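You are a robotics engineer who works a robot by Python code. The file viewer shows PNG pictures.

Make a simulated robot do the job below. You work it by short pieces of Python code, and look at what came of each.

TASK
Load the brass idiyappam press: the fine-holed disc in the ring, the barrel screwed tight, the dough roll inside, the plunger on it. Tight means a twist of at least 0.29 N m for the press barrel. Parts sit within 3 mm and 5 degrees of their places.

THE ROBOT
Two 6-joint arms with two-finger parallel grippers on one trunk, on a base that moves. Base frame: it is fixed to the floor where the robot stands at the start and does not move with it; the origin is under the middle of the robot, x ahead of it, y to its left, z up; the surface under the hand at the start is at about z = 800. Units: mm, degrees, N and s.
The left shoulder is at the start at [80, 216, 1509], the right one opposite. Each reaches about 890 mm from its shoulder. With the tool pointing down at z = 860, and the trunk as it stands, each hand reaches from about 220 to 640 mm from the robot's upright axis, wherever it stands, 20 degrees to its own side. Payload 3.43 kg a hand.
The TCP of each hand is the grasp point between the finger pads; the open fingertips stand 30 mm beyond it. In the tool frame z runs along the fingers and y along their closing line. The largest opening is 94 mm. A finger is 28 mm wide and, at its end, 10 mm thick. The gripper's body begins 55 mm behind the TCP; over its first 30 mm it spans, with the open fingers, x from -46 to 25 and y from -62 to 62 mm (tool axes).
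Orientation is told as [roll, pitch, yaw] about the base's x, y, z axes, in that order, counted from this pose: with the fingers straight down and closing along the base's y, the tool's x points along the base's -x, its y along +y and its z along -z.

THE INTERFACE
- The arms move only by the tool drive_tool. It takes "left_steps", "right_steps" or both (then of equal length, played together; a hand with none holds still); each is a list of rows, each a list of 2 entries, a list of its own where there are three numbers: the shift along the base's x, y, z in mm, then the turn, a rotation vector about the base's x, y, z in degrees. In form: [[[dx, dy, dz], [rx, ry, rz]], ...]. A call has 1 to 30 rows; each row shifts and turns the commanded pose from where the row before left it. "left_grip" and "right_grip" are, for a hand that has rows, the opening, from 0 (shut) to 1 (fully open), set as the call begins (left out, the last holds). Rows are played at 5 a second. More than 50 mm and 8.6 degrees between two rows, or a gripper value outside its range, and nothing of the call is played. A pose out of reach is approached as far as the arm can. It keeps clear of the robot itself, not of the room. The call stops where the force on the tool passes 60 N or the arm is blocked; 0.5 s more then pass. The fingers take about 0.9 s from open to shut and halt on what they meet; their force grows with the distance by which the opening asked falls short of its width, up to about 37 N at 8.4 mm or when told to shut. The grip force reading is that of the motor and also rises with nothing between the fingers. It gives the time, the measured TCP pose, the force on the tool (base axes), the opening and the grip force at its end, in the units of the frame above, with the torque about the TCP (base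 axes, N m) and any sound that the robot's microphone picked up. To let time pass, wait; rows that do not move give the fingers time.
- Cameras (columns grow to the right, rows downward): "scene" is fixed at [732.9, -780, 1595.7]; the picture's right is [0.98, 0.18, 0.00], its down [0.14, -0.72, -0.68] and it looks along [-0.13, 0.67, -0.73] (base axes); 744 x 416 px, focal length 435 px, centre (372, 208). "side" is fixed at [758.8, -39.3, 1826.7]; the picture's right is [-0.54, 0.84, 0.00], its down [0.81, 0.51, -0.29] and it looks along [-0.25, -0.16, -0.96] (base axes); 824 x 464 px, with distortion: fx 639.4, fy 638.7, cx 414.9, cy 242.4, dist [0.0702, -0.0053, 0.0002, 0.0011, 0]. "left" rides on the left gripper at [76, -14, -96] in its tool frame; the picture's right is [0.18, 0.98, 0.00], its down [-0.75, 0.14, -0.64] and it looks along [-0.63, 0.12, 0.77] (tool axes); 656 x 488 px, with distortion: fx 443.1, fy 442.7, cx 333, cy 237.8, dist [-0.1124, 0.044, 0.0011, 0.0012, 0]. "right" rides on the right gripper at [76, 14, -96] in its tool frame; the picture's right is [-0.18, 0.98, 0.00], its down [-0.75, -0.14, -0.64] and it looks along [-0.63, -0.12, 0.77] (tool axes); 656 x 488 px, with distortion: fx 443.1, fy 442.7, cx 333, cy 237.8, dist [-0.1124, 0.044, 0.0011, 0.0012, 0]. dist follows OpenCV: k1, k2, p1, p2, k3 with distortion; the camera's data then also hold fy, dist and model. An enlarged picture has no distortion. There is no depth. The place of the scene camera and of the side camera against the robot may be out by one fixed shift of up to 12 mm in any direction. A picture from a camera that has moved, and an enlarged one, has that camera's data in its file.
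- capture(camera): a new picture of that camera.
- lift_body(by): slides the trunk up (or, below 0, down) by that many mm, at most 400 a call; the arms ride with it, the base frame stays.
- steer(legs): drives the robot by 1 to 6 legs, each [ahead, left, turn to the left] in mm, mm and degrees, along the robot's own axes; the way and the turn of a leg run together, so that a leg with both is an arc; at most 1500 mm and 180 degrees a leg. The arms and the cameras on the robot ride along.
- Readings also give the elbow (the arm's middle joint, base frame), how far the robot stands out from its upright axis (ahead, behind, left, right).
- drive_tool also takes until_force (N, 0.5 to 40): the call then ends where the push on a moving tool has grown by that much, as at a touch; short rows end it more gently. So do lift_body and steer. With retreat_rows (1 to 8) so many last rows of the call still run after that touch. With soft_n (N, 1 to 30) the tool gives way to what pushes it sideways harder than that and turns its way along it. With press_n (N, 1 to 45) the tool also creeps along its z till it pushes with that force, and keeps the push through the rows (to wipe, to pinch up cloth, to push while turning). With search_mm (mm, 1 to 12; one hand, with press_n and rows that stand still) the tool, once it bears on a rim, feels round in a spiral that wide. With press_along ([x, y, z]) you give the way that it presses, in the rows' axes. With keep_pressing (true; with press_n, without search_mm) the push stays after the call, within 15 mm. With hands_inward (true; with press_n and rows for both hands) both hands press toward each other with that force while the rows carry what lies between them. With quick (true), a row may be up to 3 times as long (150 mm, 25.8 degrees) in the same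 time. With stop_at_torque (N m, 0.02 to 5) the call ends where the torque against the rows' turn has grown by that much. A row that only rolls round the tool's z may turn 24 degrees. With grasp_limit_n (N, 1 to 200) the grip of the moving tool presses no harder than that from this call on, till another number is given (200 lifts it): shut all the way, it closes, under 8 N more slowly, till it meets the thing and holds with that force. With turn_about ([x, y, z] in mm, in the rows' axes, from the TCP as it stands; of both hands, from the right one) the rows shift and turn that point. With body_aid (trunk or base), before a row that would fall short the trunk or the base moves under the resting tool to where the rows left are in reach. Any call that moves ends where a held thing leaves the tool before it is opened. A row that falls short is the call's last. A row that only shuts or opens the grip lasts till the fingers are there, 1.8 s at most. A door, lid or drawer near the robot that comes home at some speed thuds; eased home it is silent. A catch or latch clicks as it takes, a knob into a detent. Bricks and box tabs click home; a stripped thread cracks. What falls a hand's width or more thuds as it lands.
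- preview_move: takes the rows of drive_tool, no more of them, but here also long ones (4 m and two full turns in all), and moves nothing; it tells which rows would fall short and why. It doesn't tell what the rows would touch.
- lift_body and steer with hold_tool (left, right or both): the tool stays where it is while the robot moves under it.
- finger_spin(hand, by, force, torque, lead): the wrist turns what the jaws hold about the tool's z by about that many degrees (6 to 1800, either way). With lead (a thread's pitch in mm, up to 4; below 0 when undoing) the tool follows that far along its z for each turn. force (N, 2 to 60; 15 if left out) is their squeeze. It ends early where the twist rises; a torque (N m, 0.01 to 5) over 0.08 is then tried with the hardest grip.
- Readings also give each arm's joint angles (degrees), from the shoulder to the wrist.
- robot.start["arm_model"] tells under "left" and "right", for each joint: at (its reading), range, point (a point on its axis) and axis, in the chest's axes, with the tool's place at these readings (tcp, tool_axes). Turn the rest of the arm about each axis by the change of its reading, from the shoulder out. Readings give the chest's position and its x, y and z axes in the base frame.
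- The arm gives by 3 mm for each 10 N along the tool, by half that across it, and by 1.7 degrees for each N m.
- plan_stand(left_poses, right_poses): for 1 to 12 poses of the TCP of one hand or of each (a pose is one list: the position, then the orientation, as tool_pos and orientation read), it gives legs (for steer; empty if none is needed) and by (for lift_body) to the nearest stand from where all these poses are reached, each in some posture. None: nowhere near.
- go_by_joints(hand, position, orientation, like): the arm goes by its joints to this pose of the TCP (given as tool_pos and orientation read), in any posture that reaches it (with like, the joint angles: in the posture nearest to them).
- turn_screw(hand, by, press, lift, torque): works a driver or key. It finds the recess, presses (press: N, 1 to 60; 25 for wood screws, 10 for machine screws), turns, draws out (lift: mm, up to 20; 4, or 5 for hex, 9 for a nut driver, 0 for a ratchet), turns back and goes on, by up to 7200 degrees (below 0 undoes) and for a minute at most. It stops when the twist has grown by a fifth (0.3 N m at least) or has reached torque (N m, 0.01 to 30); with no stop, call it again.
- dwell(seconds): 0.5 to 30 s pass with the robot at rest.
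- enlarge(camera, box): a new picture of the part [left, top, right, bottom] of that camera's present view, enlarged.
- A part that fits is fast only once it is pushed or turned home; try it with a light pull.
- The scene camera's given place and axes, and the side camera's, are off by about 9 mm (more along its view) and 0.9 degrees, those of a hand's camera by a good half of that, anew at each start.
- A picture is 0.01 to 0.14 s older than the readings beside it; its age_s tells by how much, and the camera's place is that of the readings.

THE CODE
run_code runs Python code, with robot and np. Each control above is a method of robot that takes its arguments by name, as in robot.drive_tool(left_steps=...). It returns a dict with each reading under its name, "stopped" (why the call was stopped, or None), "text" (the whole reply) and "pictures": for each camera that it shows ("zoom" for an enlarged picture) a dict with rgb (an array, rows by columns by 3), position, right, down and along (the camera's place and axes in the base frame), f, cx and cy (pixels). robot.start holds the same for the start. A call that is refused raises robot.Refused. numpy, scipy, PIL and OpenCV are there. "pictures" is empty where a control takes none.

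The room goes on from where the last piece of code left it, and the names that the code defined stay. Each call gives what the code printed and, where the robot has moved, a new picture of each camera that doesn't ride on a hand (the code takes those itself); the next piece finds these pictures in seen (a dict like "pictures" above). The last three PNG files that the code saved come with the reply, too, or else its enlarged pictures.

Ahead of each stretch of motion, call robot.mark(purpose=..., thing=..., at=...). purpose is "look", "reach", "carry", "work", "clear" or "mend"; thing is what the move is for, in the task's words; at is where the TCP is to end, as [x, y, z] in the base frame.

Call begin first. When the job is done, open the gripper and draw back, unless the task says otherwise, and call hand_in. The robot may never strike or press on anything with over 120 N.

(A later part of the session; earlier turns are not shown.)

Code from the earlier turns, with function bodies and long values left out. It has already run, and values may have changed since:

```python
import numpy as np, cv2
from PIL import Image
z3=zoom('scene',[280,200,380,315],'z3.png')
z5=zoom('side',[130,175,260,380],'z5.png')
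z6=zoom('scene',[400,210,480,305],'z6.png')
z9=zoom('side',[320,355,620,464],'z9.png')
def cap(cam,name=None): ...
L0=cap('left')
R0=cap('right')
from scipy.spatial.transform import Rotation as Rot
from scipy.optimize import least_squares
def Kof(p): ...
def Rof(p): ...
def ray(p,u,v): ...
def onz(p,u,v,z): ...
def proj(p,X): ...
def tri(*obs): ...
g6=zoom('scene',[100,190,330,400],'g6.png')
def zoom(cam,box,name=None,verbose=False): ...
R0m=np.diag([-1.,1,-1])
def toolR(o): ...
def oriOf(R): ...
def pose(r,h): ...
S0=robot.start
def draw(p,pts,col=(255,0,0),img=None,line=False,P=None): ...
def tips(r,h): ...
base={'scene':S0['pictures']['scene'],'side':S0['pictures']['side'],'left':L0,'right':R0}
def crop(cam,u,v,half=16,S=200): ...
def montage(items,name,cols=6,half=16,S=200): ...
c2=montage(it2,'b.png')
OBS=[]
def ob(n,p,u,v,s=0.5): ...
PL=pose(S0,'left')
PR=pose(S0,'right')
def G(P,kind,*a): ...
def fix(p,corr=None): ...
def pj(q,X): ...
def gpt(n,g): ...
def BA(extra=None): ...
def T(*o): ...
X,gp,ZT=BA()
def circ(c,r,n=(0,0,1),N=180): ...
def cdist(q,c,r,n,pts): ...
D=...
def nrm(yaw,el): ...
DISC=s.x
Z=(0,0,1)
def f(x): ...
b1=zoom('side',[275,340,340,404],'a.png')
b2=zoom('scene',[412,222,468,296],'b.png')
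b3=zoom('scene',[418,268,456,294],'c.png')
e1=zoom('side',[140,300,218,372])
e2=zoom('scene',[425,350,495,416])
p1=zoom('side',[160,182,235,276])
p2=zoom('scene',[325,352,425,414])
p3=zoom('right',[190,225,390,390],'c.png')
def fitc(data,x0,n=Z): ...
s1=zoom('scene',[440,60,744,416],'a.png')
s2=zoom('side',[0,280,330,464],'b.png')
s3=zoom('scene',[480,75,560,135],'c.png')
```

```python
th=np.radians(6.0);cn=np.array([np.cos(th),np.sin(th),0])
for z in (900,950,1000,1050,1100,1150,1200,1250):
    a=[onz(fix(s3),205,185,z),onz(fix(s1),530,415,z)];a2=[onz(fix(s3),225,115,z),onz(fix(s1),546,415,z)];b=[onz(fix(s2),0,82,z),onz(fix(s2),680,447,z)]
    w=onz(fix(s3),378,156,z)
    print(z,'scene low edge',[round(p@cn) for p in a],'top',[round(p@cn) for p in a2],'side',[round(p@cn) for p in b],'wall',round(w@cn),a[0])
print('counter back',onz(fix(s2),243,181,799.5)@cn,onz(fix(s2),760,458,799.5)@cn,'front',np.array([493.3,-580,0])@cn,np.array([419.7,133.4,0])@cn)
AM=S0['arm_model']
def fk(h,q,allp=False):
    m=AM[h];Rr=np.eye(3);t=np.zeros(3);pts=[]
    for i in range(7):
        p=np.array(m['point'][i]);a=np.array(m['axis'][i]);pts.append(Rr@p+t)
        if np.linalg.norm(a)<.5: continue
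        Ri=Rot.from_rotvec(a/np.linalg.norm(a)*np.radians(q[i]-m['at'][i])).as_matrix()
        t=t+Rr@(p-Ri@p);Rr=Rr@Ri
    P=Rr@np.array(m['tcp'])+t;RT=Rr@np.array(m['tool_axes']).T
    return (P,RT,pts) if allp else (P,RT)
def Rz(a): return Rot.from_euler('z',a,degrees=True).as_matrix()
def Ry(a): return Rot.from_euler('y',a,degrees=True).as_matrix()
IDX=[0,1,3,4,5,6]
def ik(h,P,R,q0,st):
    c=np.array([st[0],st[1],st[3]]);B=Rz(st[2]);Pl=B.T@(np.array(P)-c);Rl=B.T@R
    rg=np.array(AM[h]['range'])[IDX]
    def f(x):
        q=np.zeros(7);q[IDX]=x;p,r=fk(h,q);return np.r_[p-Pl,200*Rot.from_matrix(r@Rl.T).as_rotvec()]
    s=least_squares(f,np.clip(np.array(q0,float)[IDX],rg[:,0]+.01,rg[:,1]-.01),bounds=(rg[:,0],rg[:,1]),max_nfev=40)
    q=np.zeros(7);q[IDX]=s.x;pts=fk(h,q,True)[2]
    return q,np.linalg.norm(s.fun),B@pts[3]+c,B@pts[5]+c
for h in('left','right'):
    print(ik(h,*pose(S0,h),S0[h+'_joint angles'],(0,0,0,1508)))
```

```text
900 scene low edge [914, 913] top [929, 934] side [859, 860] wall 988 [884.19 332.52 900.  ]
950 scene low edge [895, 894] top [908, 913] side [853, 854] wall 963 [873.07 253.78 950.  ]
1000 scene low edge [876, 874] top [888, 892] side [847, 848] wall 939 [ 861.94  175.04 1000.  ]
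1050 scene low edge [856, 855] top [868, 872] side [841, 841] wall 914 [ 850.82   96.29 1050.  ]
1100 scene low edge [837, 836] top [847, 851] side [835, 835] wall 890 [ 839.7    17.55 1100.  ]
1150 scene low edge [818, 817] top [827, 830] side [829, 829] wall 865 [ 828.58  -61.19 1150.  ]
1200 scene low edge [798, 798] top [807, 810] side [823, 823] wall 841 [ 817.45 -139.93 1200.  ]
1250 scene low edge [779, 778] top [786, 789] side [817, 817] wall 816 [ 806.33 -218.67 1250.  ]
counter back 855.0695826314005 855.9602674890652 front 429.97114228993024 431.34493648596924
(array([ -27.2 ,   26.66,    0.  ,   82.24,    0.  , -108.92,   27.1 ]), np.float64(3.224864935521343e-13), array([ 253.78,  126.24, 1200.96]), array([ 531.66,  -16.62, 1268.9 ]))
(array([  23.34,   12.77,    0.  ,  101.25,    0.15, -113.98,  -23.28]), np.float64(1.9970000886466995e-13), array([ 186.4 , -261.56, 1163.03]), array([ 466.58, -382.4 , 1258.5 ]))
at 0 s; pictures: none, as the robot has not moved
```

```python
def Rt(az,lean,roll=0): # lean from straight down toward azimuth az; camera on the underside for lean>0
    return Rz(az)@Ry(-lean)@R0m@Rz(roll)
DC=DISC[:3].copy();RC=np.array([506.7,64.6,819.1]);BC=np.array([768.8,-226.3,914.1]);GC=np.array([828.2,-446.4,864.]);PC=np.array([681.5,-491.6,893.6])
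def at(pt,R,off): return np.array(pt)-R@np.array(off,float),R
q0R=S0['right_joint angles'];q0L=S0['left_joint angles']
st0=(0,0,0,1508)
print('disc pick',ik('right',*at(DC,Rt(7.1,60),[-6,0,25]),q0R,st0))
for az in(45,70,90,110): print('disc place',az,ik('right',*at(RC+[0,0,9],Rt(az+180,-30),[-6,0,25]),[-20,20,0,50,0,-50,140],st0),ik('right',*at(RC+[0,0,9],Rt(az+180,-30),[-6,0,25]),[-20,20,0,50,0,-50,-140],st0)[:2])
for st in[(110,-110,20,1508),(120,-130,20,1508),(100,-130,25,1508),(130,-130,15,1508)]:
    print(st)
    for n,h,(P,R) in[('ring hold','left',at(RC-[0,0,3],Rt(6,80),[0,0,18])),('barrel','right',(BC-[0,0,5],Rt(101.5,0))),('barrel up','right',(BC+[0,0,125],Rt(101.5,0))),('barrel mid','right',([600,-170,1040],Rt(130,0))),('barrel ring','right',(RC+[0,0,96],Rt(130,0))),
      ('dough','right',at(GC-[0,0,14],Rt(-15,25),[0,0,30])),('dough in','right',at(RC+[0,0,165],Rt(55,25),[0,0,30])),('plunger','right',(PC+[0,0,5],Rt(10.4,0))),('plunger up','right',(PC+[0,0,145],Rt(10.4,0))),('plunger mid','right',([600,-250,1040],Rt(10.4,0))),('plunger in','right',(RC+[0,0,220],Rt(10.4,0)))]:
        q,e,el,w=ik(h,P,R,q0R if h=='right' else q0L,st);print('  ',n,q,round(e,1),el,w)
# rods
for z in(600,850,1000,1200):
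    print(z,onz(fix(base['scene']),190,240,z),onz(fix(base['side']),612,0,z),onz(fix(base['side']),560,95,z))
def plane(p,a,b):
    o,r1_=ray(fix(p),*a);o,r2_=ray(fix(p),*b);return np.cross(r1_,r2_)
d=np.cross(plane(g6,(410,258),(232,0)),plane(base['side'],(502,203),(610,0)));print('rod dir',d/d[2]*1000)
```

```text
disc pick (array([  23.25,   -4.31,    0.  ,   61.88,   87.2 ,  -25.98, -103.19]), np.float64(4.669135796493576e-13), array([  88.61, -219.36, 1144.09]), array([ 316.74, -317.33,  942.66]))
disc place 45 (array([-30.09,  12.13,   0.  ,  60.23,  10.75, -43.72, 159.22]), np.float64(3.676404482839351e-13), array([ 176.89, -159.19, 1161.74]), array([ 429.04,  -13.04, 1030.28])) (array([ -37.66,   11.59,    0.  ,   59.1 ,  -11.4 ,  -39.53, -172.  ]), np.float64(45.8350803752468))
disc place 70 (array([-24.43,  17.02,   0.  ,  53.19,  27.16, -51.51, 120.84]), np.float64(1.6766482971771585e-13), array([ 208.47, -157.03, 1172.58]), array([ 469.13,  -38.6 , 1030.27])) (array([ -22.94,   41.8 ,    0.  ,    2.  , -133.77,   35.67,  -84.83]), np.float64(34.96140197265125))
disc place 90 (array([-21.74,  24.8 ,   0.  ,  40.86,  33.11, -58.3 ,  95.81]), np.float64(5.964283328206116e-13), array([ 252.09, -146.78, 1194.84]), array([ 506.69,  -45.23, 1030.27])) (array([ -21.2 ,   43.34,    0.  ,    2.  , -136.29,   44.96, -101.03]), np.float64(14.736426048808017))
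disc place 110 (array([-20.97,  40.17,   0.  ,  12.49,  36.12, -57.08,  69.9 ]), np.float64(4.422673562232685), array([ 324.35, -121.74, 1255.26]), array([ 539.16,  -39.4 , 1033.24])) (array([ -20.99,   40.17,    0.  ,   12.48, -143.88,   57.07, -110.09]), np.float64(4.4000602199336925))
(110, -110, 20, 1508)
   ring hold [-43.84   5.96   0.    22.57  36.31  55.9  -16.69] 0.0 [ 179.24   89.87 1151.56] [288.3   41.64 854.88]
   barrel [ 13.41  29.09   0.    50.17   0.01 -79.27 -94.91] 0.0 [ 465.74 -261.33 1209.62] [ 768.84 -226.27 1114.1 ]
   barrel up [  13.41   26.86    0.     77.4     0.01 -104.27  -94.91] 0.0 [ 454.04 -262.69 1201.72] [ 768.84 -226.27 1244.1 ]
   barrel mid [   1.34    2.95    0.    111.31    0.01 -114.27 -111.35] 0.0 [ 311.32 -267.48 1148.25] [ 600.02 -169.96 1245.  ]
   barrel ring [-34.66  12.07   0.    77.12   0.02 -89.2  -75.35] 0.0 [ 323.36 -193.96 1161.61] [ 506.72   64.65 1120.1 ]
   dough [ 35.96  29.1    0.    40.23   0.59 -44.36  -1.29] 0.0 [ 459.15 -342.64 1209.66] [ 732.3  -420.74 1063.  ]
   dough in [-34.54  -3.58   0.   109.74   0.21 -81.17  -0.44] 0.0 [ 266.91 -273.61 1144.24] [ 449.79  -16.74 1197.1 ]
   plunger [ 46.01  20.3    0.    62.29   0.   -82.6  -36.42] 0.0 [ 402.8  -355.64 1181.24] [ 681.54 -491.64 1103.6 ]
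   plunger up [  46.01   19.75    0.     88.41    0.   -108.18  -36.42] 0.0 [ 399.99 -354.27 1179.73] [ 681.54 -491.64 1243.6 ]
   plunger mid [  14.11    0.35    0.    114.32    0.01 -114.68   -4.51] 0.0 [ 297.62 -281.25 1146.09] [ 600.05 -250.03 1245.  ]
   plunger in [ -34.65   13.3     0.     97.84    0.02 -111.15   44.25] 0.0 [ 327.67 -187.91 1164.1 ] [ 506.75   64.59 1244.1 ]
(120, -130, 20, 1508)
   ring hold [-39.23   1.54   0.    29.15  31.8   52.84 -15.85] 0.0 [ 165.26   84.58 1146.87] [288.3   41.64 854.88]
   barrel [ 11.03  27.37   0.    53.03   0.01 -80.42 -92.53] 0.0 [ 465.63 -274.17 1203.49] [ 768.84 -226.27 1114.1 ]
   barrel up [  11.03   25.63    0.     79.38    0.01 -105.02  -92.53] 0.0 [ 456.4  -275.63 1197.57] [ 768.84 -226.27 1244.1 ]
   barrel mid [  -2.2     2.59    0.    111.73    0.01 -114.34 -107.8 ] 0.0 [ 318.01 -285.11 1147.9 ] [ 600.02 -169.96 1245.  ]
   barrel ring [-37.23  13.98   0.    74.5    0.02 -88.49 -72.78] 0.0 [ 335.43 -201.46 1165.54] [ 506.72   64.65 1120.1 ]
   dough [ 33.99  25.05   0.    47.08  -0.58 -47.15   1.31] 0.0 [ 450.01 -350.46 1195.65] [ 732.3  -420.74 1063.  ]
   dough in [-37.87  -1.85   0.   107.91  -1.21 -81.09   2.79] 0.0 [ 282.05 -283.86 1144.84] [ 449.79  -16.74 1197.1 ]
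   plunger [ 44.3   16.9    0.    67.33   0.   -84.25 -34.7 ] 0.0 [ 396.93 -363.2  1172.31] [ 681.55 -491.64 1103.6 ]
   plunger up [  44.29   17.      0.     92.49    0.   -109.5   -34.7 ] 0.0 [ 397.42 -363.42 1172.53] [ 681.55 -491.64 1243.6 ]
   plunger mid [  10.54   -0.76    0.    115.56    0.01 -114.81   -0.94] 0.0 [ 300.38 -299.98 1145.39] [ 600.05 -250.03 1245.  ]
   plunger in [ -37.22   14.98    0.     95.48    0.02 -110.47   46.82] 0.0 [ 338.68 -196.46 1167.75] [ 506.75   64.59 1244.1 ]
(100, -130, 25, 1508)
   ring hold [-40.42  12.45   0.    12.49  25.44  56.5  -10.6 ] 2.8 [ 191.22   68.8  1162.27] [287.99  42.09 858.69]
   barrel [ 17.64  28.15   0.    51.75   0.01 -79.91 -94.14] 0.0 [ 465.21 -265.55 1206.22] [ 768.84 -226.27 1114.1 ]
   barrel up [  17.64   26.19    0.     78.48    0.01 -104.68  -94.14] 0.0 [ 454.87 -266.89 1199.45] [ 768.84 -226.27 1244.1 ]
   barrel mid [   5.14    2.6     0.    111.72    0.01 -114.34 -110.14] 0.0 [ 313.54 -273.51 1147.91] [ 600.02 -169.96 1245.  ]
   barrel ring [-30.66  12.51   0.    76.52   0.02 -89.04 -74.35] 0.0 [ 327.97 -197.02 1162.48] [ 506.72   64.65 1120.1 ]
   dough [ 40.39  27.3    0.    43.32   0.24 -45.64  -0.52] 0.0 [ 455.28 -344.51 1203.25] [ 732.3  -420.74 1063.  ]
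   dough in [-30.84  -3.18   0.   109.33  -0.34 -81.16   0.82] 0.0 [ 272.78 -277.71 1144.35] [ 449.79  -16.74 1197.1 ]
   plunger [ 50.56  18.92   0.    64.37   0.   -83.3  -35.96] 0.0 [ 400.9  -357.46 1177.46] [ 681.54 -491.64 1103.6 ]
   plunger up [  50.56   18.64    0.     90.07    0.   -108.73  -35.96] 0.0 [ 399.48 -356.77 1176.74] [ 681.54 -491.64 1243.6 ]
   plunger mid [  17.96   -0.26    0.    115.      0.01 -114.75   -3.36] 0.0 [ 298.44 -287.32 1145.69] [ 600.05 -250.03 1245.  ]
   plunger in [ -30.65   13.69    0.     97.3     0.02 -110.99   45.25] 0.0 [ 331.99 -191.17 1164.92] [ 506.75   64.59 1244.1 ]
(130, -130, 15, 1508)
   ring hold [-37.69  -3.91   0.    35.81  36.4   52.84 -18.57] 0.0 [ 162.41   94.31 1144.05] [288.3   41.64 854.88]
   barrel [  4.78  29.24   0.    49.92   0.01 -79.17 -91.28] 0.0 [ 468.74 -280.41 1210.16] [ 768.84 -226.27 1114.1 ]
   barrel up [   4.78   26.97    0.     77.23    0.01 -104.21  -91.28] 0.0 [ 456.93 -282.55 1202.08] [ 768.84 -226.27 1244.1 ]
   barrel mid [  -8.63    4.13    0.    109.9     0.01 -114.04 -106.37] 0.0 [ 320.51 -292.3  1149.47] [ 600.02 -169.96 1245.  ]
   barrel ring [-42.45  16.4    0.    71.08   0.02 -87.49 -72.56] 0.0 [ 336.9  -201.41 1171.05] [ 506.72   64.65 1120.1 ]
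   dough [ 27.4   25.79   0.    45.86  -1.5  -46.7    3.39] 0.0 [ 449.27 -358.56 1198.09] [ 732.3  -420.74 1063.  ]
   dough in [-43.12   0.25   0.   105.59  -1.32 -80.89   3.04] 0.0 [ 283.15 -284.77 1146.02] [ 449.79  -16.74 1197.1 ]
   plunger [ 37.58  16.99   0.    67.2    0.   -84.21 -32.98] 0.0 [ 393.25 -371.81 1172.53] [ 681.55 -491.64 1103.6 ]
   plunger up [  37.58   17.07    0.     92.38    0.   -109.47  -32.98] 0.0 [ 393.66 -371.98 1172.71] [ 681.55 -491.64 1243.6 ]
   plunger mid [   3.68    0.46    0.    114.19    0.01 -114.66    0.91] 0.0 [ 301.91 -309.73 1146.16] [ 600.05 -250.03 1245.  ]
   plunger in [ -42.44   17.07    0.     92.48    0.02 -109.56   47.04] 0.0 [ 339.05 -198.09 1172.7 ] [ 506.75   64.59 1244.1 ]
600 [ 58.45 -79.92 600.  ] [-266.11 -173.25  600.  ] [  -0.1  -156.85  600.  ]
850 [ 225.76 -252.6   850.  ] [ -59.43 -146.16  850.  ] [ 152.69 -133.08  850.  ]
1000 [ 326.15 -356.21 1000.  ] [  64.58 -129.91 1000.  ] [ 244.37 -118.83 1000.  ]
1200 [ 460.   -494.35 1200.  ] [ 229.93 -108.24 1200.  ] [ 366.6   -99.82 1200.  ]
rod dir [-172.98   40.1  1000.  ]
at 0 s; pictures: none, as the robot has not moved
```

```python
from scipy.spatial.transform import Slerp
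from scipy.ndimage import gaussian_filter1d
LAST=S0
def dense(way,n=600,smooth=0.06,w=None):
    P=np.array([p for p,R in way],float);Q=Rot.from_matrix([R for p,R in way])
    L=[max(np.linalg.norm(P[i+1]-P[i])/45,np.degrees((Q[i+1]*Q[i].inv()).magnitude())/8,1e-3) for i in range(len(P)-1)] if w is None else w
    t=np.r_[0,np.cumsum(L)];t/=t[-1];s=np.linspace(0,1,n)
    p=np.array([np.interp(s,t,P[:,k]) for k in range(3)]).T;q=Slerp(t,Q)(s).as_quat()
    for i in range(1,n):
        if q[i]@q[i-1]<0:q[i]*=-1
    if len(way)>2 and smooth:
        A=np.hstack([p,q]);A=np.vstack([2*A[0]-A[:0:-1],A,2*A[-1]-A[-2::-1]]);A=gaussian_filter1d(A,smooth*n,axis=0)[n-1:2*n-1];p,q=A[:,:3],A[:,3:]
    return p,Rot.from_quat(q)
def jpath(h,q0,q1,st,cur,end,n=200):
    c=np.array([st[0],st[1],st[3]]);B=Rz(st[2]);s=np.linspace(0,1,n)
    F=[fk(h,np.array(q0)*(1-a)+np.array(q1)*a) for a in s];p=np.array([B@f[0]+c for f in F]);Q=Rot.from_matrix([B@f[1] for f in F])
    p=p+np.outer(1-s,cur[0]-p[0])+np.outer(s,end[0]-p[-1]);return p,Q
def ease(N):
    v=np.minimum(1,np.minimum(np.arange(1,N+1),np.arange(N,0,-1))/(min(3,N/3)+0.5));return np.r_[0,np.cumsum(v)]/v.sum()
def rows_of(path,N):
    p,Q=path;s=np.linspace(0,1,len(p));e=np.clip(ease(N),0,1)
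    pp=np.array([np.interp(e,s,p[:,k]) for k in range(3)]).T;qq=Slerp(s,Q)(e)
    return [[(pp[i+1]-pp[i]).tolist(),(qq[i+1]*qq[i].inv()).as_rotvec(degrees=True).tolist()] for i in range(N)]
def plan(paths,vmax=42,wmax=8.2,nmin=2):
    for N in range(nmin,90):
        R_={h:rows_of(p,N) for h,p in paths.items()}
        if all(np.linalg.norm(a)<=vmax and np.linalg.norm(b)<=wmax for r in R_.values() for a,b in r): break
    return {h+'_steps':r for h,r in R_.items()}
def show(r,hands=('left','right')):
    print('t',r['clock'],'stopped',r['stopped'])
    for h in hands:
        print(h,*[(k,r.get(h+'_'+k)) for k in('tool_pos','orientation','force','ft_torque','opening','finger_force','joint angles')])
    known=('clock','left_','right_','trunk','robot x','stands','chest axes')
    print([l for l in r['text'].split('\n') if not l.startswith(known)])
def go(**kw):
    global LAST
    r=robot.drive_tool(**kw);LAST=r;show(r,[h for h in('left','right') if h+'_steps' in kw]);return r
def cur(h): return pose(LAST,h)
def check(h,path,st,k=10):
    q=LAST[h+'_joint angles']
    for i in np.linspace(0,len(path[0])-1,k).astype(int):
        P,R=path[0][i],path[1][int(i)].as_matrix();q,e,el,w=ik(h,P,R,q,st);print(np.round(q),round(e,1),'tcp',np.round(P),'wrist',np.round(w),'cam',np.round(P+R@[76,0,-96]))
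Rpick=Rt(7.1,65);DOFF=np.array([0,0,26.])
pre=at(DC,Rpick,DOFF+[0,0,28])
pr=dense([cur('right'),at(DC,Rt(7.1,60),DOFF+[0,0,75]),pre])
Lw=(np.array([335,90,885.]),Rt(-11,70))
qL=ik('left',*Lw,[-50,-20,0,60,30,40,-10],st0);print(qL)
pl=jpath('left',LAST['left_joint angles'],qL[0],st0,cur('left'),Lw)
check('right',pr,st0);check('left',pl,st0,14)
K=plan({'right':pr,'left':pl});print(len(K['right_steps']));print(robot.preview_move(**K)['text'])
```

```text
(array([-53.32, -26.47,   0.  ,  81.56,  79.55,  40.05, -59.13]), np.float64(1.5934027694696623e-13), array([   2.99,  318.73, 1167.18]), array([145.92, 126.76, 955.16]))
[  23.   13.    0.  101.    0. -114.  -23.] 0.0 tcp [ 467. -382. 1053.] wrist [ 467. -382. 1258.] cam [ 391. -382. 1149.]
[  24.    7.    0.  105.    4. -105.  -24.] 0.0 tcp [ 462. -372. 1032.] wrist [ 435. -374. 1235.] cam [ 374. -374. 1117.]
[ 25.   1.   0. 107.   8. -94. -25.] 0.0 tcp [ 458. -362. 1010.] wrist [ 404. -366. 1208.] cam [ 359. -366. 1083.]
[ 26.  -4.   0. 107.  12. -83. -28.] 0.0 tcp [ 453. -352.  989.] wrist [ 374. -359. 1178.] cam [ 346. -358. 1048.]
[ 27.  -9.   0. 106.  17. -71. -32.] 0.0 tcp [ 449. -342.  967.] wrist [ 345. -352. 1144.] cam [ 335. -350. 1012.]
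[ 28. -13.   0. 103.  24. -59. -39.] 0.0 tcp [ 444. -332.  946.] wrist [ 318. -345. 1108.] cam [ 325. -342.  975.]
[ 30. -16.   0.  98.  34. -48. -51.] 0.0 tcp [ 439. -322.  924.] wrist [ 294. -338. 1068.] cam [ 318. -334.  937.]
[ 31. -17.   0.  91.  51. -39. -68.] 0.0 tcp [ 435. -312.  903.] wrist [ 272. -331. 1026.] cam [ 313. -326.  900.]
[ 31. -15.   0.  80.  72. -34. -90.] 0.0 tcp [ 441. -304.  880.] wrist [ 265. -325.  983.] cam [ 320. -318.  863.]
[  27.   -9.    0.   66.   95.  -31. -112.] 0.0 tcp [ 469. -298.  856.] wrist [ 284. -321.  942.] cam [ 351. -313.  827.]
[ -27.   27.    0.   82.    0. -109.   27.] 0.0 tcp [ 532.  -17. 1064.] wrist [ 532.  -17. 1269.] cam [ 456.  -17. 1160.]
[-29.  23.   0.  82.   6. -98.  21.] 0.0 tcp [ 520.  -54. 1031.] wrist [ 508.  -23. 1234.] cam [ 439.  -27. 1120.]
[-31.  19.   0.  82.  12. -86.  14.] 0.0 tcp [ 503.  -89. 1006.] wrist [ 482.  -27. 1200.] cam [ 421.  -39. 1082.]
[-33.  15.   0.  82.  18. -75.   8.] 0.0 tcp [ 483. -120.  987.] wrist [ 454.  -29. 1168.] cam [ 402.  -52. 1048.]
[-35.  10.   0.  82.  24. -63.   1.] 0.0 tcp [ 461. -146.  972.] wrist [ 423.  -27. 1135.] cam [ 380.  -64. 1015.]
[-37.   6.   0.  82.  30. -52.  -6.] 0.0 tcp [ 441. -161.  963.] wrist [ 393.  -22. 1106.] cam [360. -73. 988.]
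[-39.   2.   0.  82.  36. -41. -12.] 0.0 tcp [ 424. -167.  957.] wrist [ 362.  -14. 1079.] cam [340. -77. 964.]
[-41.  -2.   0.  82.  43. -29. -19.] 0.0 tcp [ 408. -161.  951.] wrist [ 329.   -3. 1053.] cam [321. -76. 942.]
[-43.  -6.   0.  82.  49. -18. -26.] 0.0 tcp [ 396. -146.  944.] wrist [ 297.   11. 1031.] cam [305. -67. 924.]
[-45. -10.   0.  82.  54.  -6. -32.] 0.0 tcp [ 386. -119.  935.] wrist [ 266.   28. 1011.] cam [290. -50. 906.]
[-47. -14.   0.  82.  62.   6. -40.] 0.0 tcp [377. -80. 923.] wrist [233.  49. 992.] cam [274. -23. 888.]
[-49. -18.   0.  82.  67.  17. -46.] 0.0 tcp [366. -33. 911.] wrist [203.  72. 978.] cam [259.  13. 873.]
[-51. -22.   0.  82.  73.  28. -52.] 0.0 tcp [353.  23. 897.] wrist [175.  97. 965.] cam [242.  57. 858.]
[-53. -26.   0.  82.  80.  40. -59.] 0.0 tcp [335.  90. 885.] wrist [146. 127. 955.] cam [221. 112. 846.]
23
every row is in reach
at 0 s; pictures: scene, side
```

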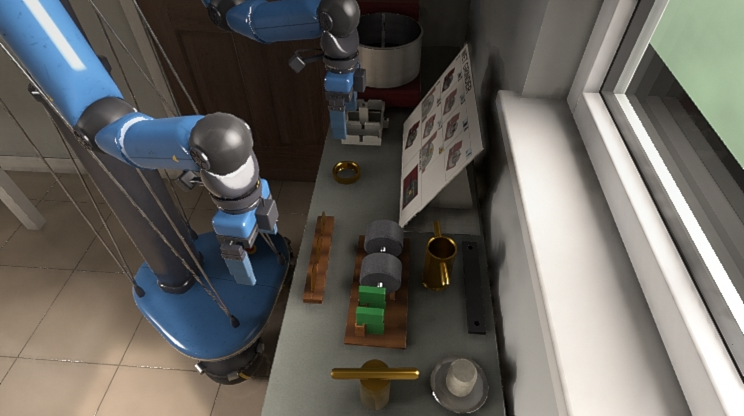

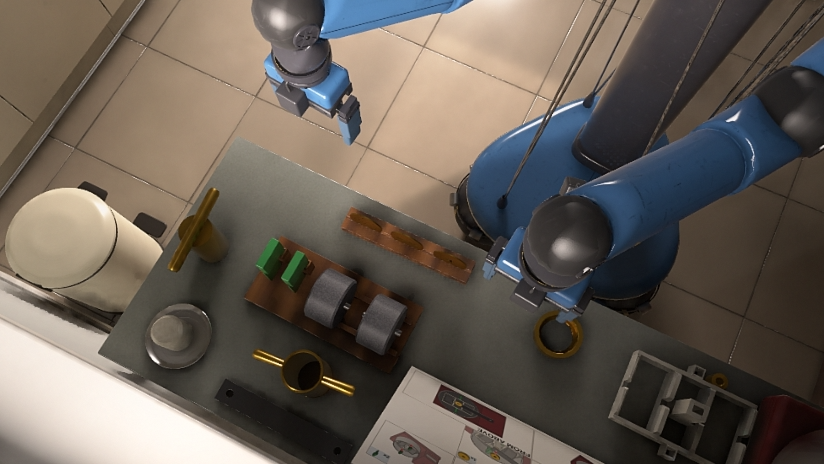

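```python
az=-24;Lw=(np.array([79.6+305*np.cos(np.radians(az)),215.8+305*np.sin(np.radians(az)),880.]),Rt(az,78))
qL=ik('left',*Lw,[-24,-20,0,60,0,30,0],st0);print(qL)
pl=jpath('left',LAST['left_joint angles'],qL[0],st0,cur('left'),Lw)
check('left',pl,st0,10)
K=plan({'right':pr,'left':pl});print(len(K['right_steps']));print(robot.preview_move(**K)['text'])
st1=(125,-125,17,1508);print('after base move',Rz(17)@Lw[0]+[125,-125,0])
```

```text
(array([-24.  , -23.29,   0.  ,  71.85,   0.01,  29.42,  -0.  ]), np.float64(1.0511714884551374e-12), array([ -20.12,  260.19, 1160.58]), array([175.05, 173.29, 922.68]))
[ -27.   27.    0.   82.    0. -109.   27.] 0.0 tcp [ 532.  -17. 1064.] wrist [ 532.  -17. 1269.] cam [ 456.  -17. 1160.]
[-27.  21.   0.  81.  -0. -94.  24.] 0.0 tcp [ 538.  -16. 1012.] wrist [ 511.   -3. 1215.] cam [ 450.   -7. 1097.]
[-27.  16.   0.  80.  -0. -78.  21.] 0.0 tcp [539. -13. 967.] wrist [ 485.   14. 1163.] cam [ 441.    5. 1038.]
[-26.  10.   0.  79.  -0. -63.  18.] 0.0 tcp [534.  -7. 930.] wrist [ 454.   32. 1115.] cam [428.  18. 985.]
[-26.   5.   0.  78.  -0. -48.  15.] 0.0 tcp [522.   2. 901.] wrist [ 418.   52. 1070.] cam [410.  34. 939.]
[-25.  -1.   0.  77.  -0. -32.  12.] 0.0 tcp [504.  14. 881.] wrist [ 377.   74. 1030.] cam [388.  51. 900.]
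[-25.  -6.   0.  75.  -0. -17.   9.] 0.0 tcp [478.  29. 868.] wrist [332.  97. 995.] cam [362.  70. 869.]
[-25. -12.   0.  74.  -1.  -2.   8.] 0.0 tcp [446.  47. 864.] wrist [284. 122. 965.] cam [332.  90. 846.]
[-24. -18.   0.  73.   0.  13.   3.] 0.0 tcp [406.  68. 868.] wrist [232. 147. 941.] cam [298. 112. 831.]
[-24. -23.   0.  72.   0.  29.  -0.] 0.0 tcp [358.  92. 880.] wrist [175. 173. 923.] cam [258. 136. 826.]
13
every row is in reach
after base move [440.75  67.47 880.  ]
at 0 s; pictures: scene, side
```

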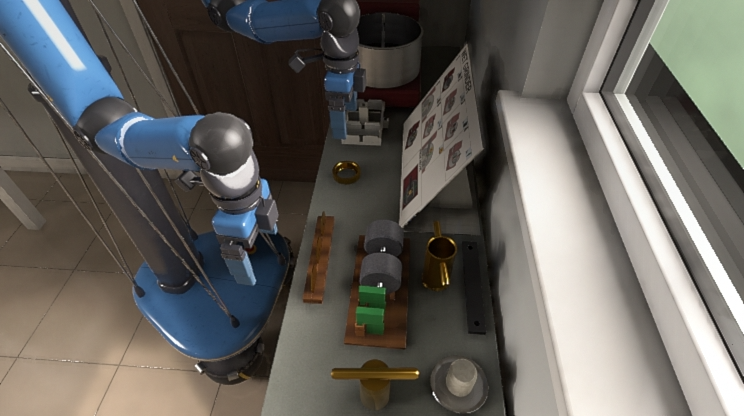

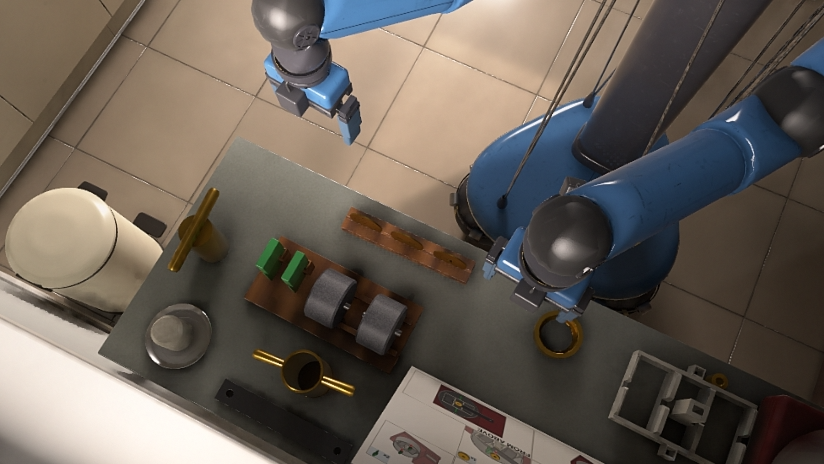

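```python
s_=np.linspace(0,1,len(pl[0]))[:,None]
pl2=(0.4*pl[0]+0.6*(pl[0][0]*(1-s_)+pl[0][-1]*s_),pl[1])
K=plan({'right':pr,'left':pl2},nmin=16)
robot.mark(purpose='reach',thing='fine-holed disc',at=at(DC,Rpick,DOFF)[0].tolist())
r=go(**K,right_grip=67/94)
print(pre[0],oriOf(pre[1]));print(r['text'])
R1=cap('right','a.png');R1['cam']='right'
a1=zoom('side',[325,170,420,250],'b.png');a2=zoom('scene',[255,235,345,320],'c.png')
```

```text
t 3.7 stopped None
left ('tool_pos', [357.0, 92.9, 880.0]) ('orientation', [0.3, -78.0, -24.3]) ('force', [0.2, 0.5, -0.3]) ('ft_torque', [-0.04, 0.01, 0.0]) ('opening', 94.3) ('finger_force', 0.1) ('joint angles', [-23.5, -23.5, 0.0, 71.8, -1.1, 29.8, 0.8])
right ('tool_pos', [467.1, -297.0, 855.2]) ('orientation', [-0.3, -64.7, 7.1]) ('force', [-0.1, 0.4, -0.5]) ('ft_torque', [-0.02, -0.01, 0.02]) ('opening', 67.1) ('finger_force', 0.0) ('joint angles', [27.0, -9.1, 0.0, 66.6, 95.0, -30.3, -111.8])
["left joints allow a turn about the tool's z of: [170.0, -170.0]", "right joints allow a turn about the tool's z of: [280.0, -60.0]", 'chest position: [0.1, -0.1, 1507.0]']
[ 468.8  -298.35  855.67] [  0.  -65.    7.1]
clock: 3.7
left_tool_pos: [357.0, 92.9, 880.0]
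left_orientation: [0.3, -78.0, -24.3]
left_force: [0.2, 0.5, -0.3]
left_ft_torque: [-0.04, 0.01, 0.0]
left_opening: 94.3
left_finger_force: 0.1
left_joint angles: [-23.5, -23.5, 0.0, 71.8, -1.1, 29.8, 0.8]
left_elbow: [-22.4, 261.8, 1162.9]
right_tool_pos: [467.1, -297.0, 855.2]
right_orientation: [-0.3, -64.7, 7.1]
right_force: [-0.1, 0.4, -0.5]
right_ft_torque: [-0.02, -0.01, 0.02]
right_opening: 67.1
right_finger_force: 0.0
right_joint angles: [27.0, -9.1, 0.0, 66.6, 95.0, -30.3, -111.8]
right_elbow: [59.7, -208.9, 1145.0]
left joints allow a turn about the tool's z of: [170.0, -170.0]
right joints allow a turn about the tool's z of: [280.0, -60.0]
trunk travel left (down, up): [-840.0, 0.0]
robot x, y, heading: [2.2, -2.0, -0.1]
stands out: [505.0, 332.0, 330.0, 373.0]
chest position: [0.1, -0.1, 1507.0]
chest axes: [[1.0, 0.0, -0.0001], [0.0, 1.0, 0.0], [0.0001, 0.0, 1.0]]
at 4 s; pictures: scene, side, a.png, b.png, c.png
```

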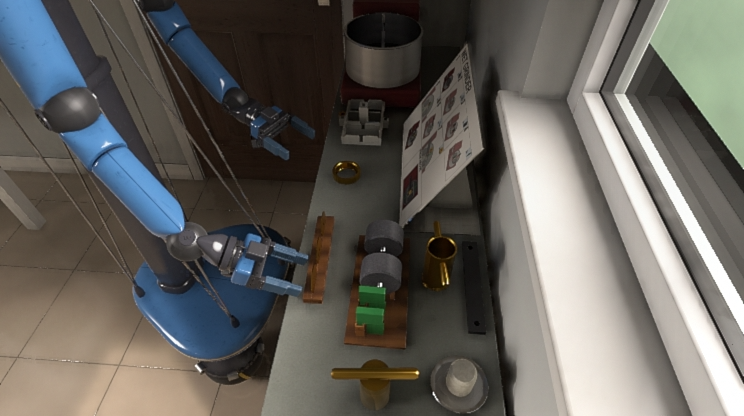

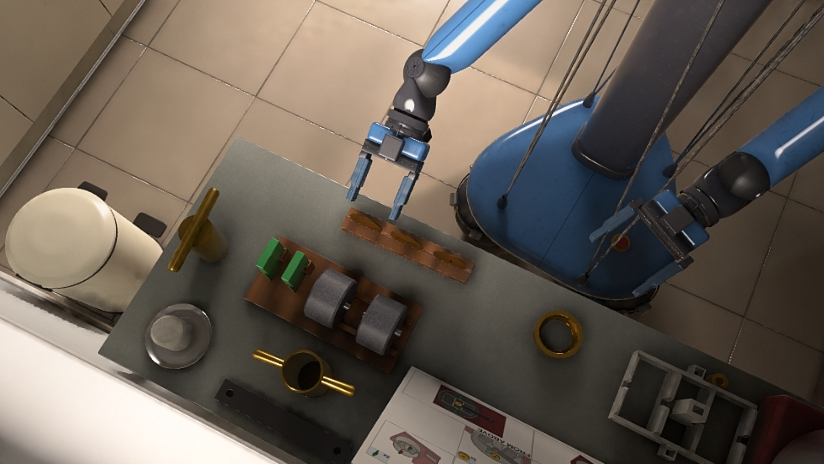

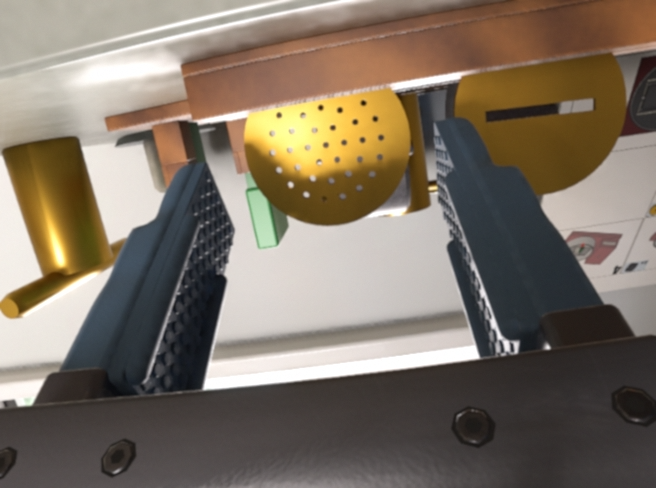

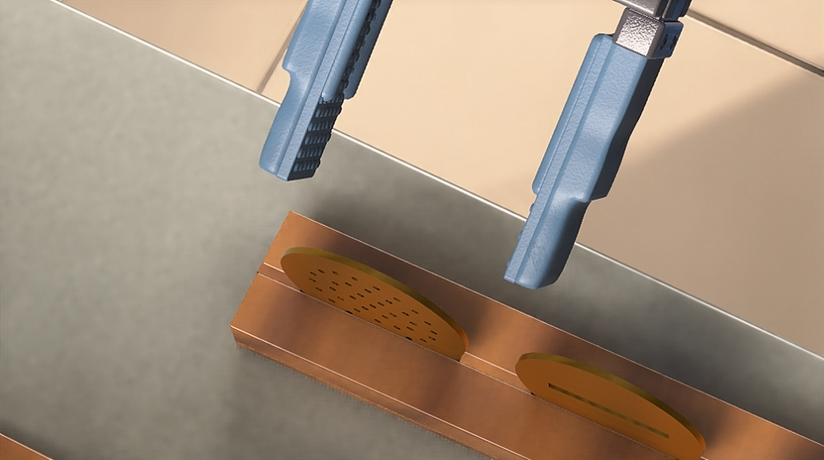

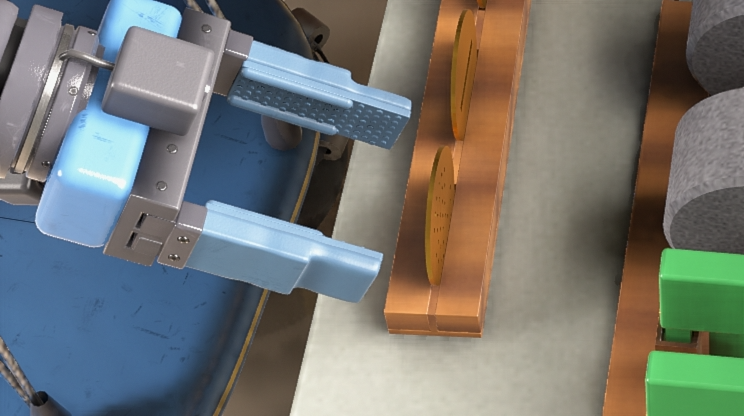

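```python
def cap(cam,name=None):
    p=robot.capture(camera=cam)['pictures'][cam];p['cam']=cam
    if name: Image.fromarray(p['rgb']).save(name)
    return p
P1=cur('right');t,R=P1
print('cam in tool',R.T@(R1['position']-t),np.round(R.T@Rof(R1),4).tolist())
Lq=cap('left');tl,Rl=cur('left');print('left cam in tool',Rl.T@(Lq['position']-tl),np.round(Rl.T@Rof(Lq),4).tolist())
new=[(G(P1,'tip',-1,-1,67),a1,288,180,.5),(G(P1,'tip',1,-1,67),a1,312,177,.5),(G(P1,'tip',-1,1,67),a1,504,278,.5),(G(P1,'tip',-1,1,67),a2,410,117,.5),(G(P1,'tip',1,1,67),a2,391,149,.5),
(G(P1,'rs',-1,-2),a2,161,185,.5),(G(P1,'rs',-1,-1),a2,172,149,.5),(G(P1,'rs',-1,1),a2,207,29,.5),(G(P1,'tip',1,-1,67),R1,206,160,1.5),(G(P1,'tip',-1,-1,67),R1,234,232,1.5),(G(P1,'tip',1,1,67),R1,433,122,1.5)]
for n,p,u,v,s in new:
    P=gpt(n,gp);q=fix(p);print(n[2:],p['cam'],'err mm',(pj(q,P)[0]-[u,v])*((P-q['position'])@q['along'])/q['f'])
a3=zoom('right',[170,50,480,260])
n=nrm(DISC[3],DISC[4])
im=draw(a3,circ(DC-n*1.1,29.5,n),line=True,P=fix(a3))
im=draw(a3,[gpt(G(P1,'tip',a,b,67),gp) for a in(-1,1) for b in(-1,1)]+[X['rackA'],[*X['rackA'][:2],ZT]],img=im,P=fix(a3))
Image.fromarray(im).save('a.png')
```

```text
cam in tool [ 76.21  12.95 -96.95] [[-0.1851, -0.7518, -0.6329], [0.9827, -0.1413, -0.1195], [0.0004, -0.6441, 0.765]]
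left cam in tool [ 77.36 -14.06 -96.6 ] [[0.1855, -0.7527, -0.6317], [0.9826, 0.1437, 0.1173], [0.0024, -0.6425, 0.7663]]
('tip', (-1, -1, 67)) side err mm [ 1.92 -0.25]
('tip', (1, -1, 67)) side err mm [ 2.59 -0.67]
('tip', (-1, 1, 67)) side err mm [ 0.72 -1.04]
('tip', (-1, 1, 67)) scene err mm [-1.41  0.14]
('tip', (1, 1, 67)) scene err mm [-1.8   0.03]
('rs', (-1, -2)) scene err mm [ 0.74 -0.44]
('rs', (-1, -1)) scene err mm [ 0.59 -0.81]
('rs', (-1, 1)) scene err mm [-3.71 13.39]
('tip', (1, -1, 67)) right err mm [ 1.12 -0.19]
('tip', (-1, -1, 67)) right err mm [ 1.32 -1.38]
('tip', (1, 1, 67)) right err mm [ 0.76 -0.63]
at 4 s; pictures: a.png
```

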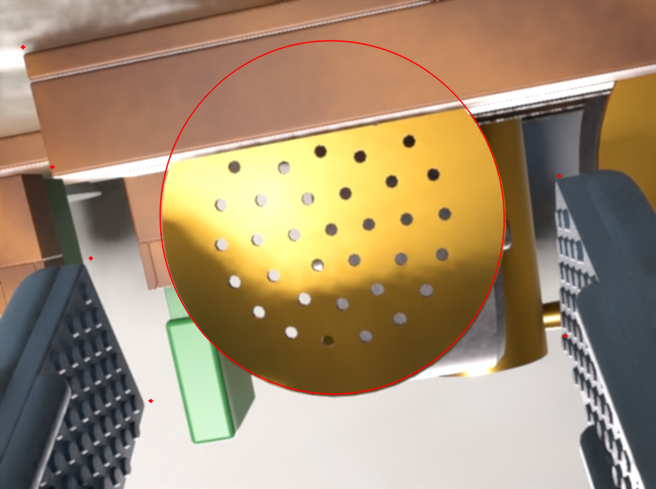

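```python
def tp(p):
    s=1 if p['cam']=='right' else -1
    M=np.array([[-s*0.185,0.9827,0],[-0.7532,-s*0.1418,-0.6423],[-0.6312,-s*0.1188,0.7665]]).T;U,_,Vt=np.linalg.svd(M);M=U@Vt
    R=Rof(p)@M.T;return np.array(p['position'])-R@[76.2,s*14.35,-96.4],R
def cur(h): return tp(cap(h))
for p in(L0,R0,Lq,R1): t,R=tp(p);print(p['cam'],t,oriOf(R))
rep={id(PL):tp(L0),id(PR):tp(R0),id(P1):tp(R1)}
OBS+= [o for o in new if o[0][2:]!=('rs',(-1,1)) and o[1] is not R1]
OBS+= [(G(P1,'tip',1,-1,67),a3,82,265,1),(G(P1,'tip',-1,-1,67),a3,143,405,1),(G(P1,'tip',1,1,67),a3,556,180,1),('rackA_',a3,25,55,2),('rackA',a3,52,180,3)]
OBS[:]=[(n if isinstance(n,str) else ('G',rep.get(id(n[1]),n[1]),n[2],n[3]),p,u,v,s) for n,p,u,v,s in OBS]
X,gp,ZT=BA()
D.append((a3,-1,[(161,215),(178,292),(230,358),(335,394),(430,362),(487,292),(504,215),(485,135)]))
def f(x):
    n=nrm(x[3],x[4]);return np.concatenate([cdist(fix(p),x[:3]+s*n*x[6]/2,x[5],n,pts) for p,s,pts in D])
s=least_squares(f,DISC);print(s.x,np.std(s.fun));DISC=s.x;DC=DISC[:3].copy()
t,R=tp(R1);print('disc in tool',R.T@(DC-t))
```

```text
left [ 532.37  -17.22 1063.13] [-0.06 -0.03 -0.06]
right [ 466.84 -382.66 1053.86] [0.04 0.1  0.02]
left [356.64  93.18 878.97] [  0.03 -78.04 -24.16]
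right [ 466.71 -298.55  855.69] [ -0.34 -64.83   7.09]
rackB scene [-0.68 -0.12]
('tip', (1, -1, 67)) side [ 0.78 -0.1 ]
('tip', (1, -1, 67)) right [ 1.54 -1.17]
('tip', (1, 1, 67)) right [-1.78 -0.11]
scene [-1.99 -9.02  3.53  0.07  0.1   0.62] [2.07 1.6  1.38 0.1  0.14 0.09]
side [-0.32 -2.22 -5.57 -0.01 -0.15  0.51] [1.66 1.5  1.12 0.1  0.11 0.07]
left [-1.09 -2.11 -1.1   0.17 -0.11  0.24] [0.19 0.49 0.44 0.14 0.09 0.1 ]
right [ 0.98 -3.67 10.71  0.08  0.49  0.43] [0.16 0.45 0.41 0.12 0.07 0.08]
g [ 23.56  21.44  39.1  -62.82   7.44  63.73 -48.22  13.43  29.79] table 800.0407345692121 0.5754645872422055 cost 24.536090994132696 191
brdA [ 604.5  -407.33  807.24] [0.66 0.51 0.75]
brdC [ 582.15 -140.05  807.22] [0.6  0.45 0.74]
cardA [ 670.93 -106.72  806.05] [0.8  0.58 1.45]
cardL [673.46 -97.28 812.1 ] [0.8  0.54 1.34]
cnt [ 492.59 -583.01  799.9 ] [1.12 1.39 1.14]
hole1 [ 855.32 -323.92  810.3 ] [0.76 0.62 1.01]
hole2 [ 837.7  -135.48  810.32] [0.77 0.64 1.01]
rackA [ 501.75 -333.48  817.53] [0.53 0.36 0.77]
rackB [ 540.8  -328.68  817.49] [0.57 0.4  0.78]
[ 516.33 -292.98  833.33    7.08   -0.1    29.42    2.1 ] 0.23401116084178378
disc in tool [-1.   -0.27 54.7 ]
at 4 s; pictures: none, as the robot has not moved
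```

```python
def move(h,way,vmax=42,nmin=2,smooth=0.06,wmax=8.2,**kw):
    K=plan({h:dense([cur(h)]+list(way),smooth=smooth)},vmax=vmax,nmin=nmin,wmax=wmax);return go(**K,**kw)
ZR=[[0,0,0],[0,0,0]]
tgt=at(DC,Rpick,[0.5,0,25.7])
r=move('right',[tgt],nmin=5,until_force=5)
t,R=cur('right');print('disc in tool',R.T@(DC-t),oriOf(R))
a1=zoom('side',[335,190,405,245],'a.png');a2=zoom('scene',[285,250,345,305],'b.png');a3=zoom('right',[150,50,510,300],'c.png')
```

```text
t 5.3 stopped None
right ('tool_pos', [496.5, -294.5, 845.3]) ('orientation', [-0.2, -64.9, 7.5]) ('force', [0.4, -0.3, 0.0]) ('ft_torque', [0.01, 0.0, -0.01]) ('opening', 67.1) ('finger_force', 0.1) ('joint angles', [24.0, -3.8, 0.0, 59.1, 101.0, -28.6, -117.1])
["right joints allow a turn about the tool's z of: [290.0, -50.0]", 'chest position: [0.1, -0.1, 1507.0]']
disc in tool [ 2.69  0.11 24.92] [ -0.39 -64.81   7.68]
at 5 s; pictures: scene, side, a.png, b.png, c.png
```

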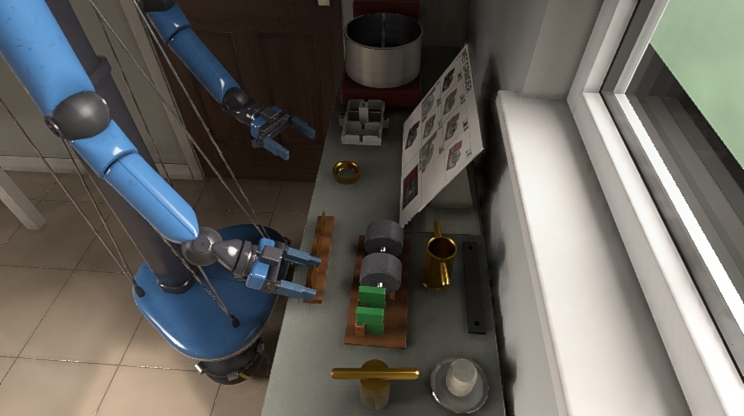

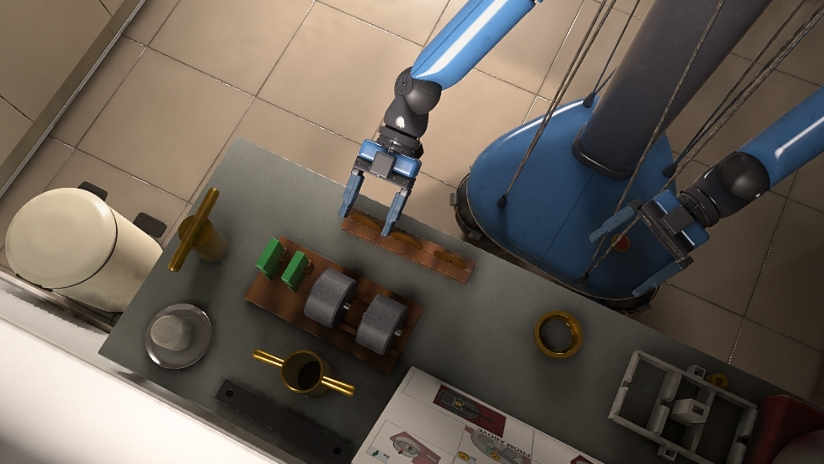

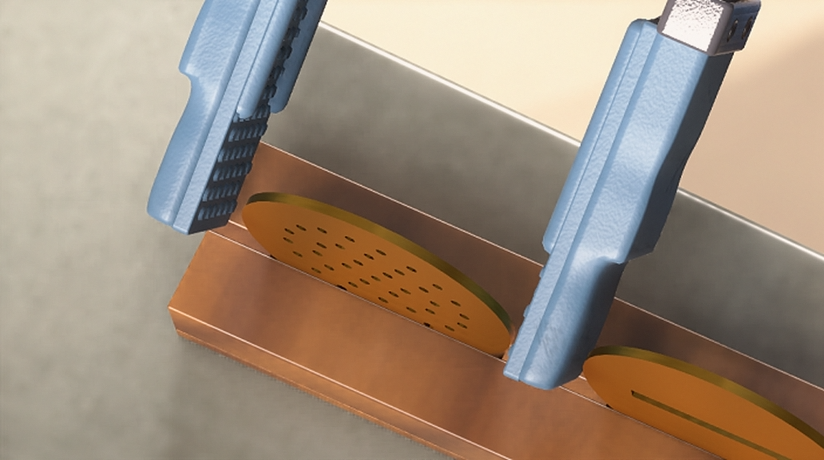

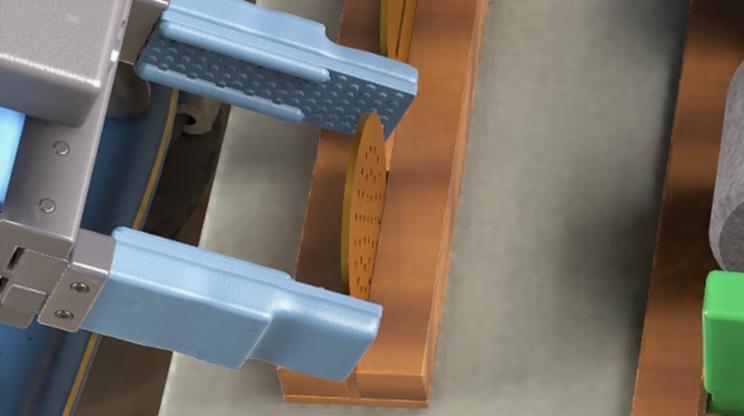

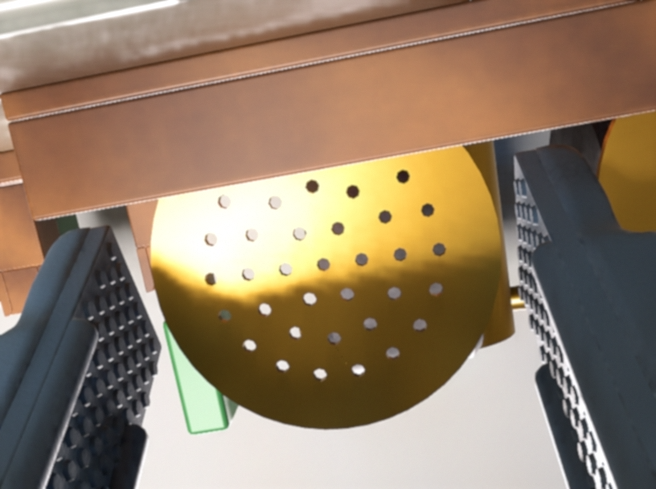

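```python
r=go(right_steps=[ZR],right_grip=0,grasp_limit_n=15)
if 54<r['right_opening']<61:
    robot.mark(purpose='carry',thing='fine-holed disc',at=[503,60,851])
    t,R=cur('right')
    r=move('right',[(t+[0,0,45],R)],nmin=5)
t,R=cur('right');print(t,oriOf(R))
a1=zoom('side',[335,185,405,240],'a.png');a2=zoom('scene',[280,235,340,290],'b.png');a3=zoom('right',[150,50,510,300],'c.png')
```

```text
t 6.6 stopped None
right ('tool_pos', [496.1, -294.2, 845.3]) ('orientation', [-0.2, -64.8, 7.5]) ('force', [0.7, -0.1, 0.7]) ('ft_torque', [-0.01, -0.01, 0.0]) ('opening', 57.7) ('finger_force', 13.6) ('joint angles', [24.0, -3.8, 0.0, 59.1, 100.9, -28.7, -117.0])
["right joints allow a turn about the tool's z of: [290.0, -50.0]", 'chest position: [-0.1, -0.0, 1507.0]']
t 8.0 stopped None
right ('tool_pos', [495.8, -294.4, 889.7]) ('orientation', [-0.1, -65.2, 7.4]) ('force', [0.4, 0.3, 0.1]) ('ft_torque', [0.0, 0.03, 0.03]) ('opening', 57.7) ('finger_force', 13.5) ('joint angles', [24.1, -9.0, 0.0, 73.8, 84.0, -28.5, -97.6])
["right joints allow a turn about the tool's z of: [270.0, -70.0]", 'chest position: [-0.1, -0.0, 1507.0]']
[ 494.79 -295.48  890.26] [ -0.13 -65.25   7.59]
at 8 s; pictures: scene, side, a.png, b.png, c.png
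```

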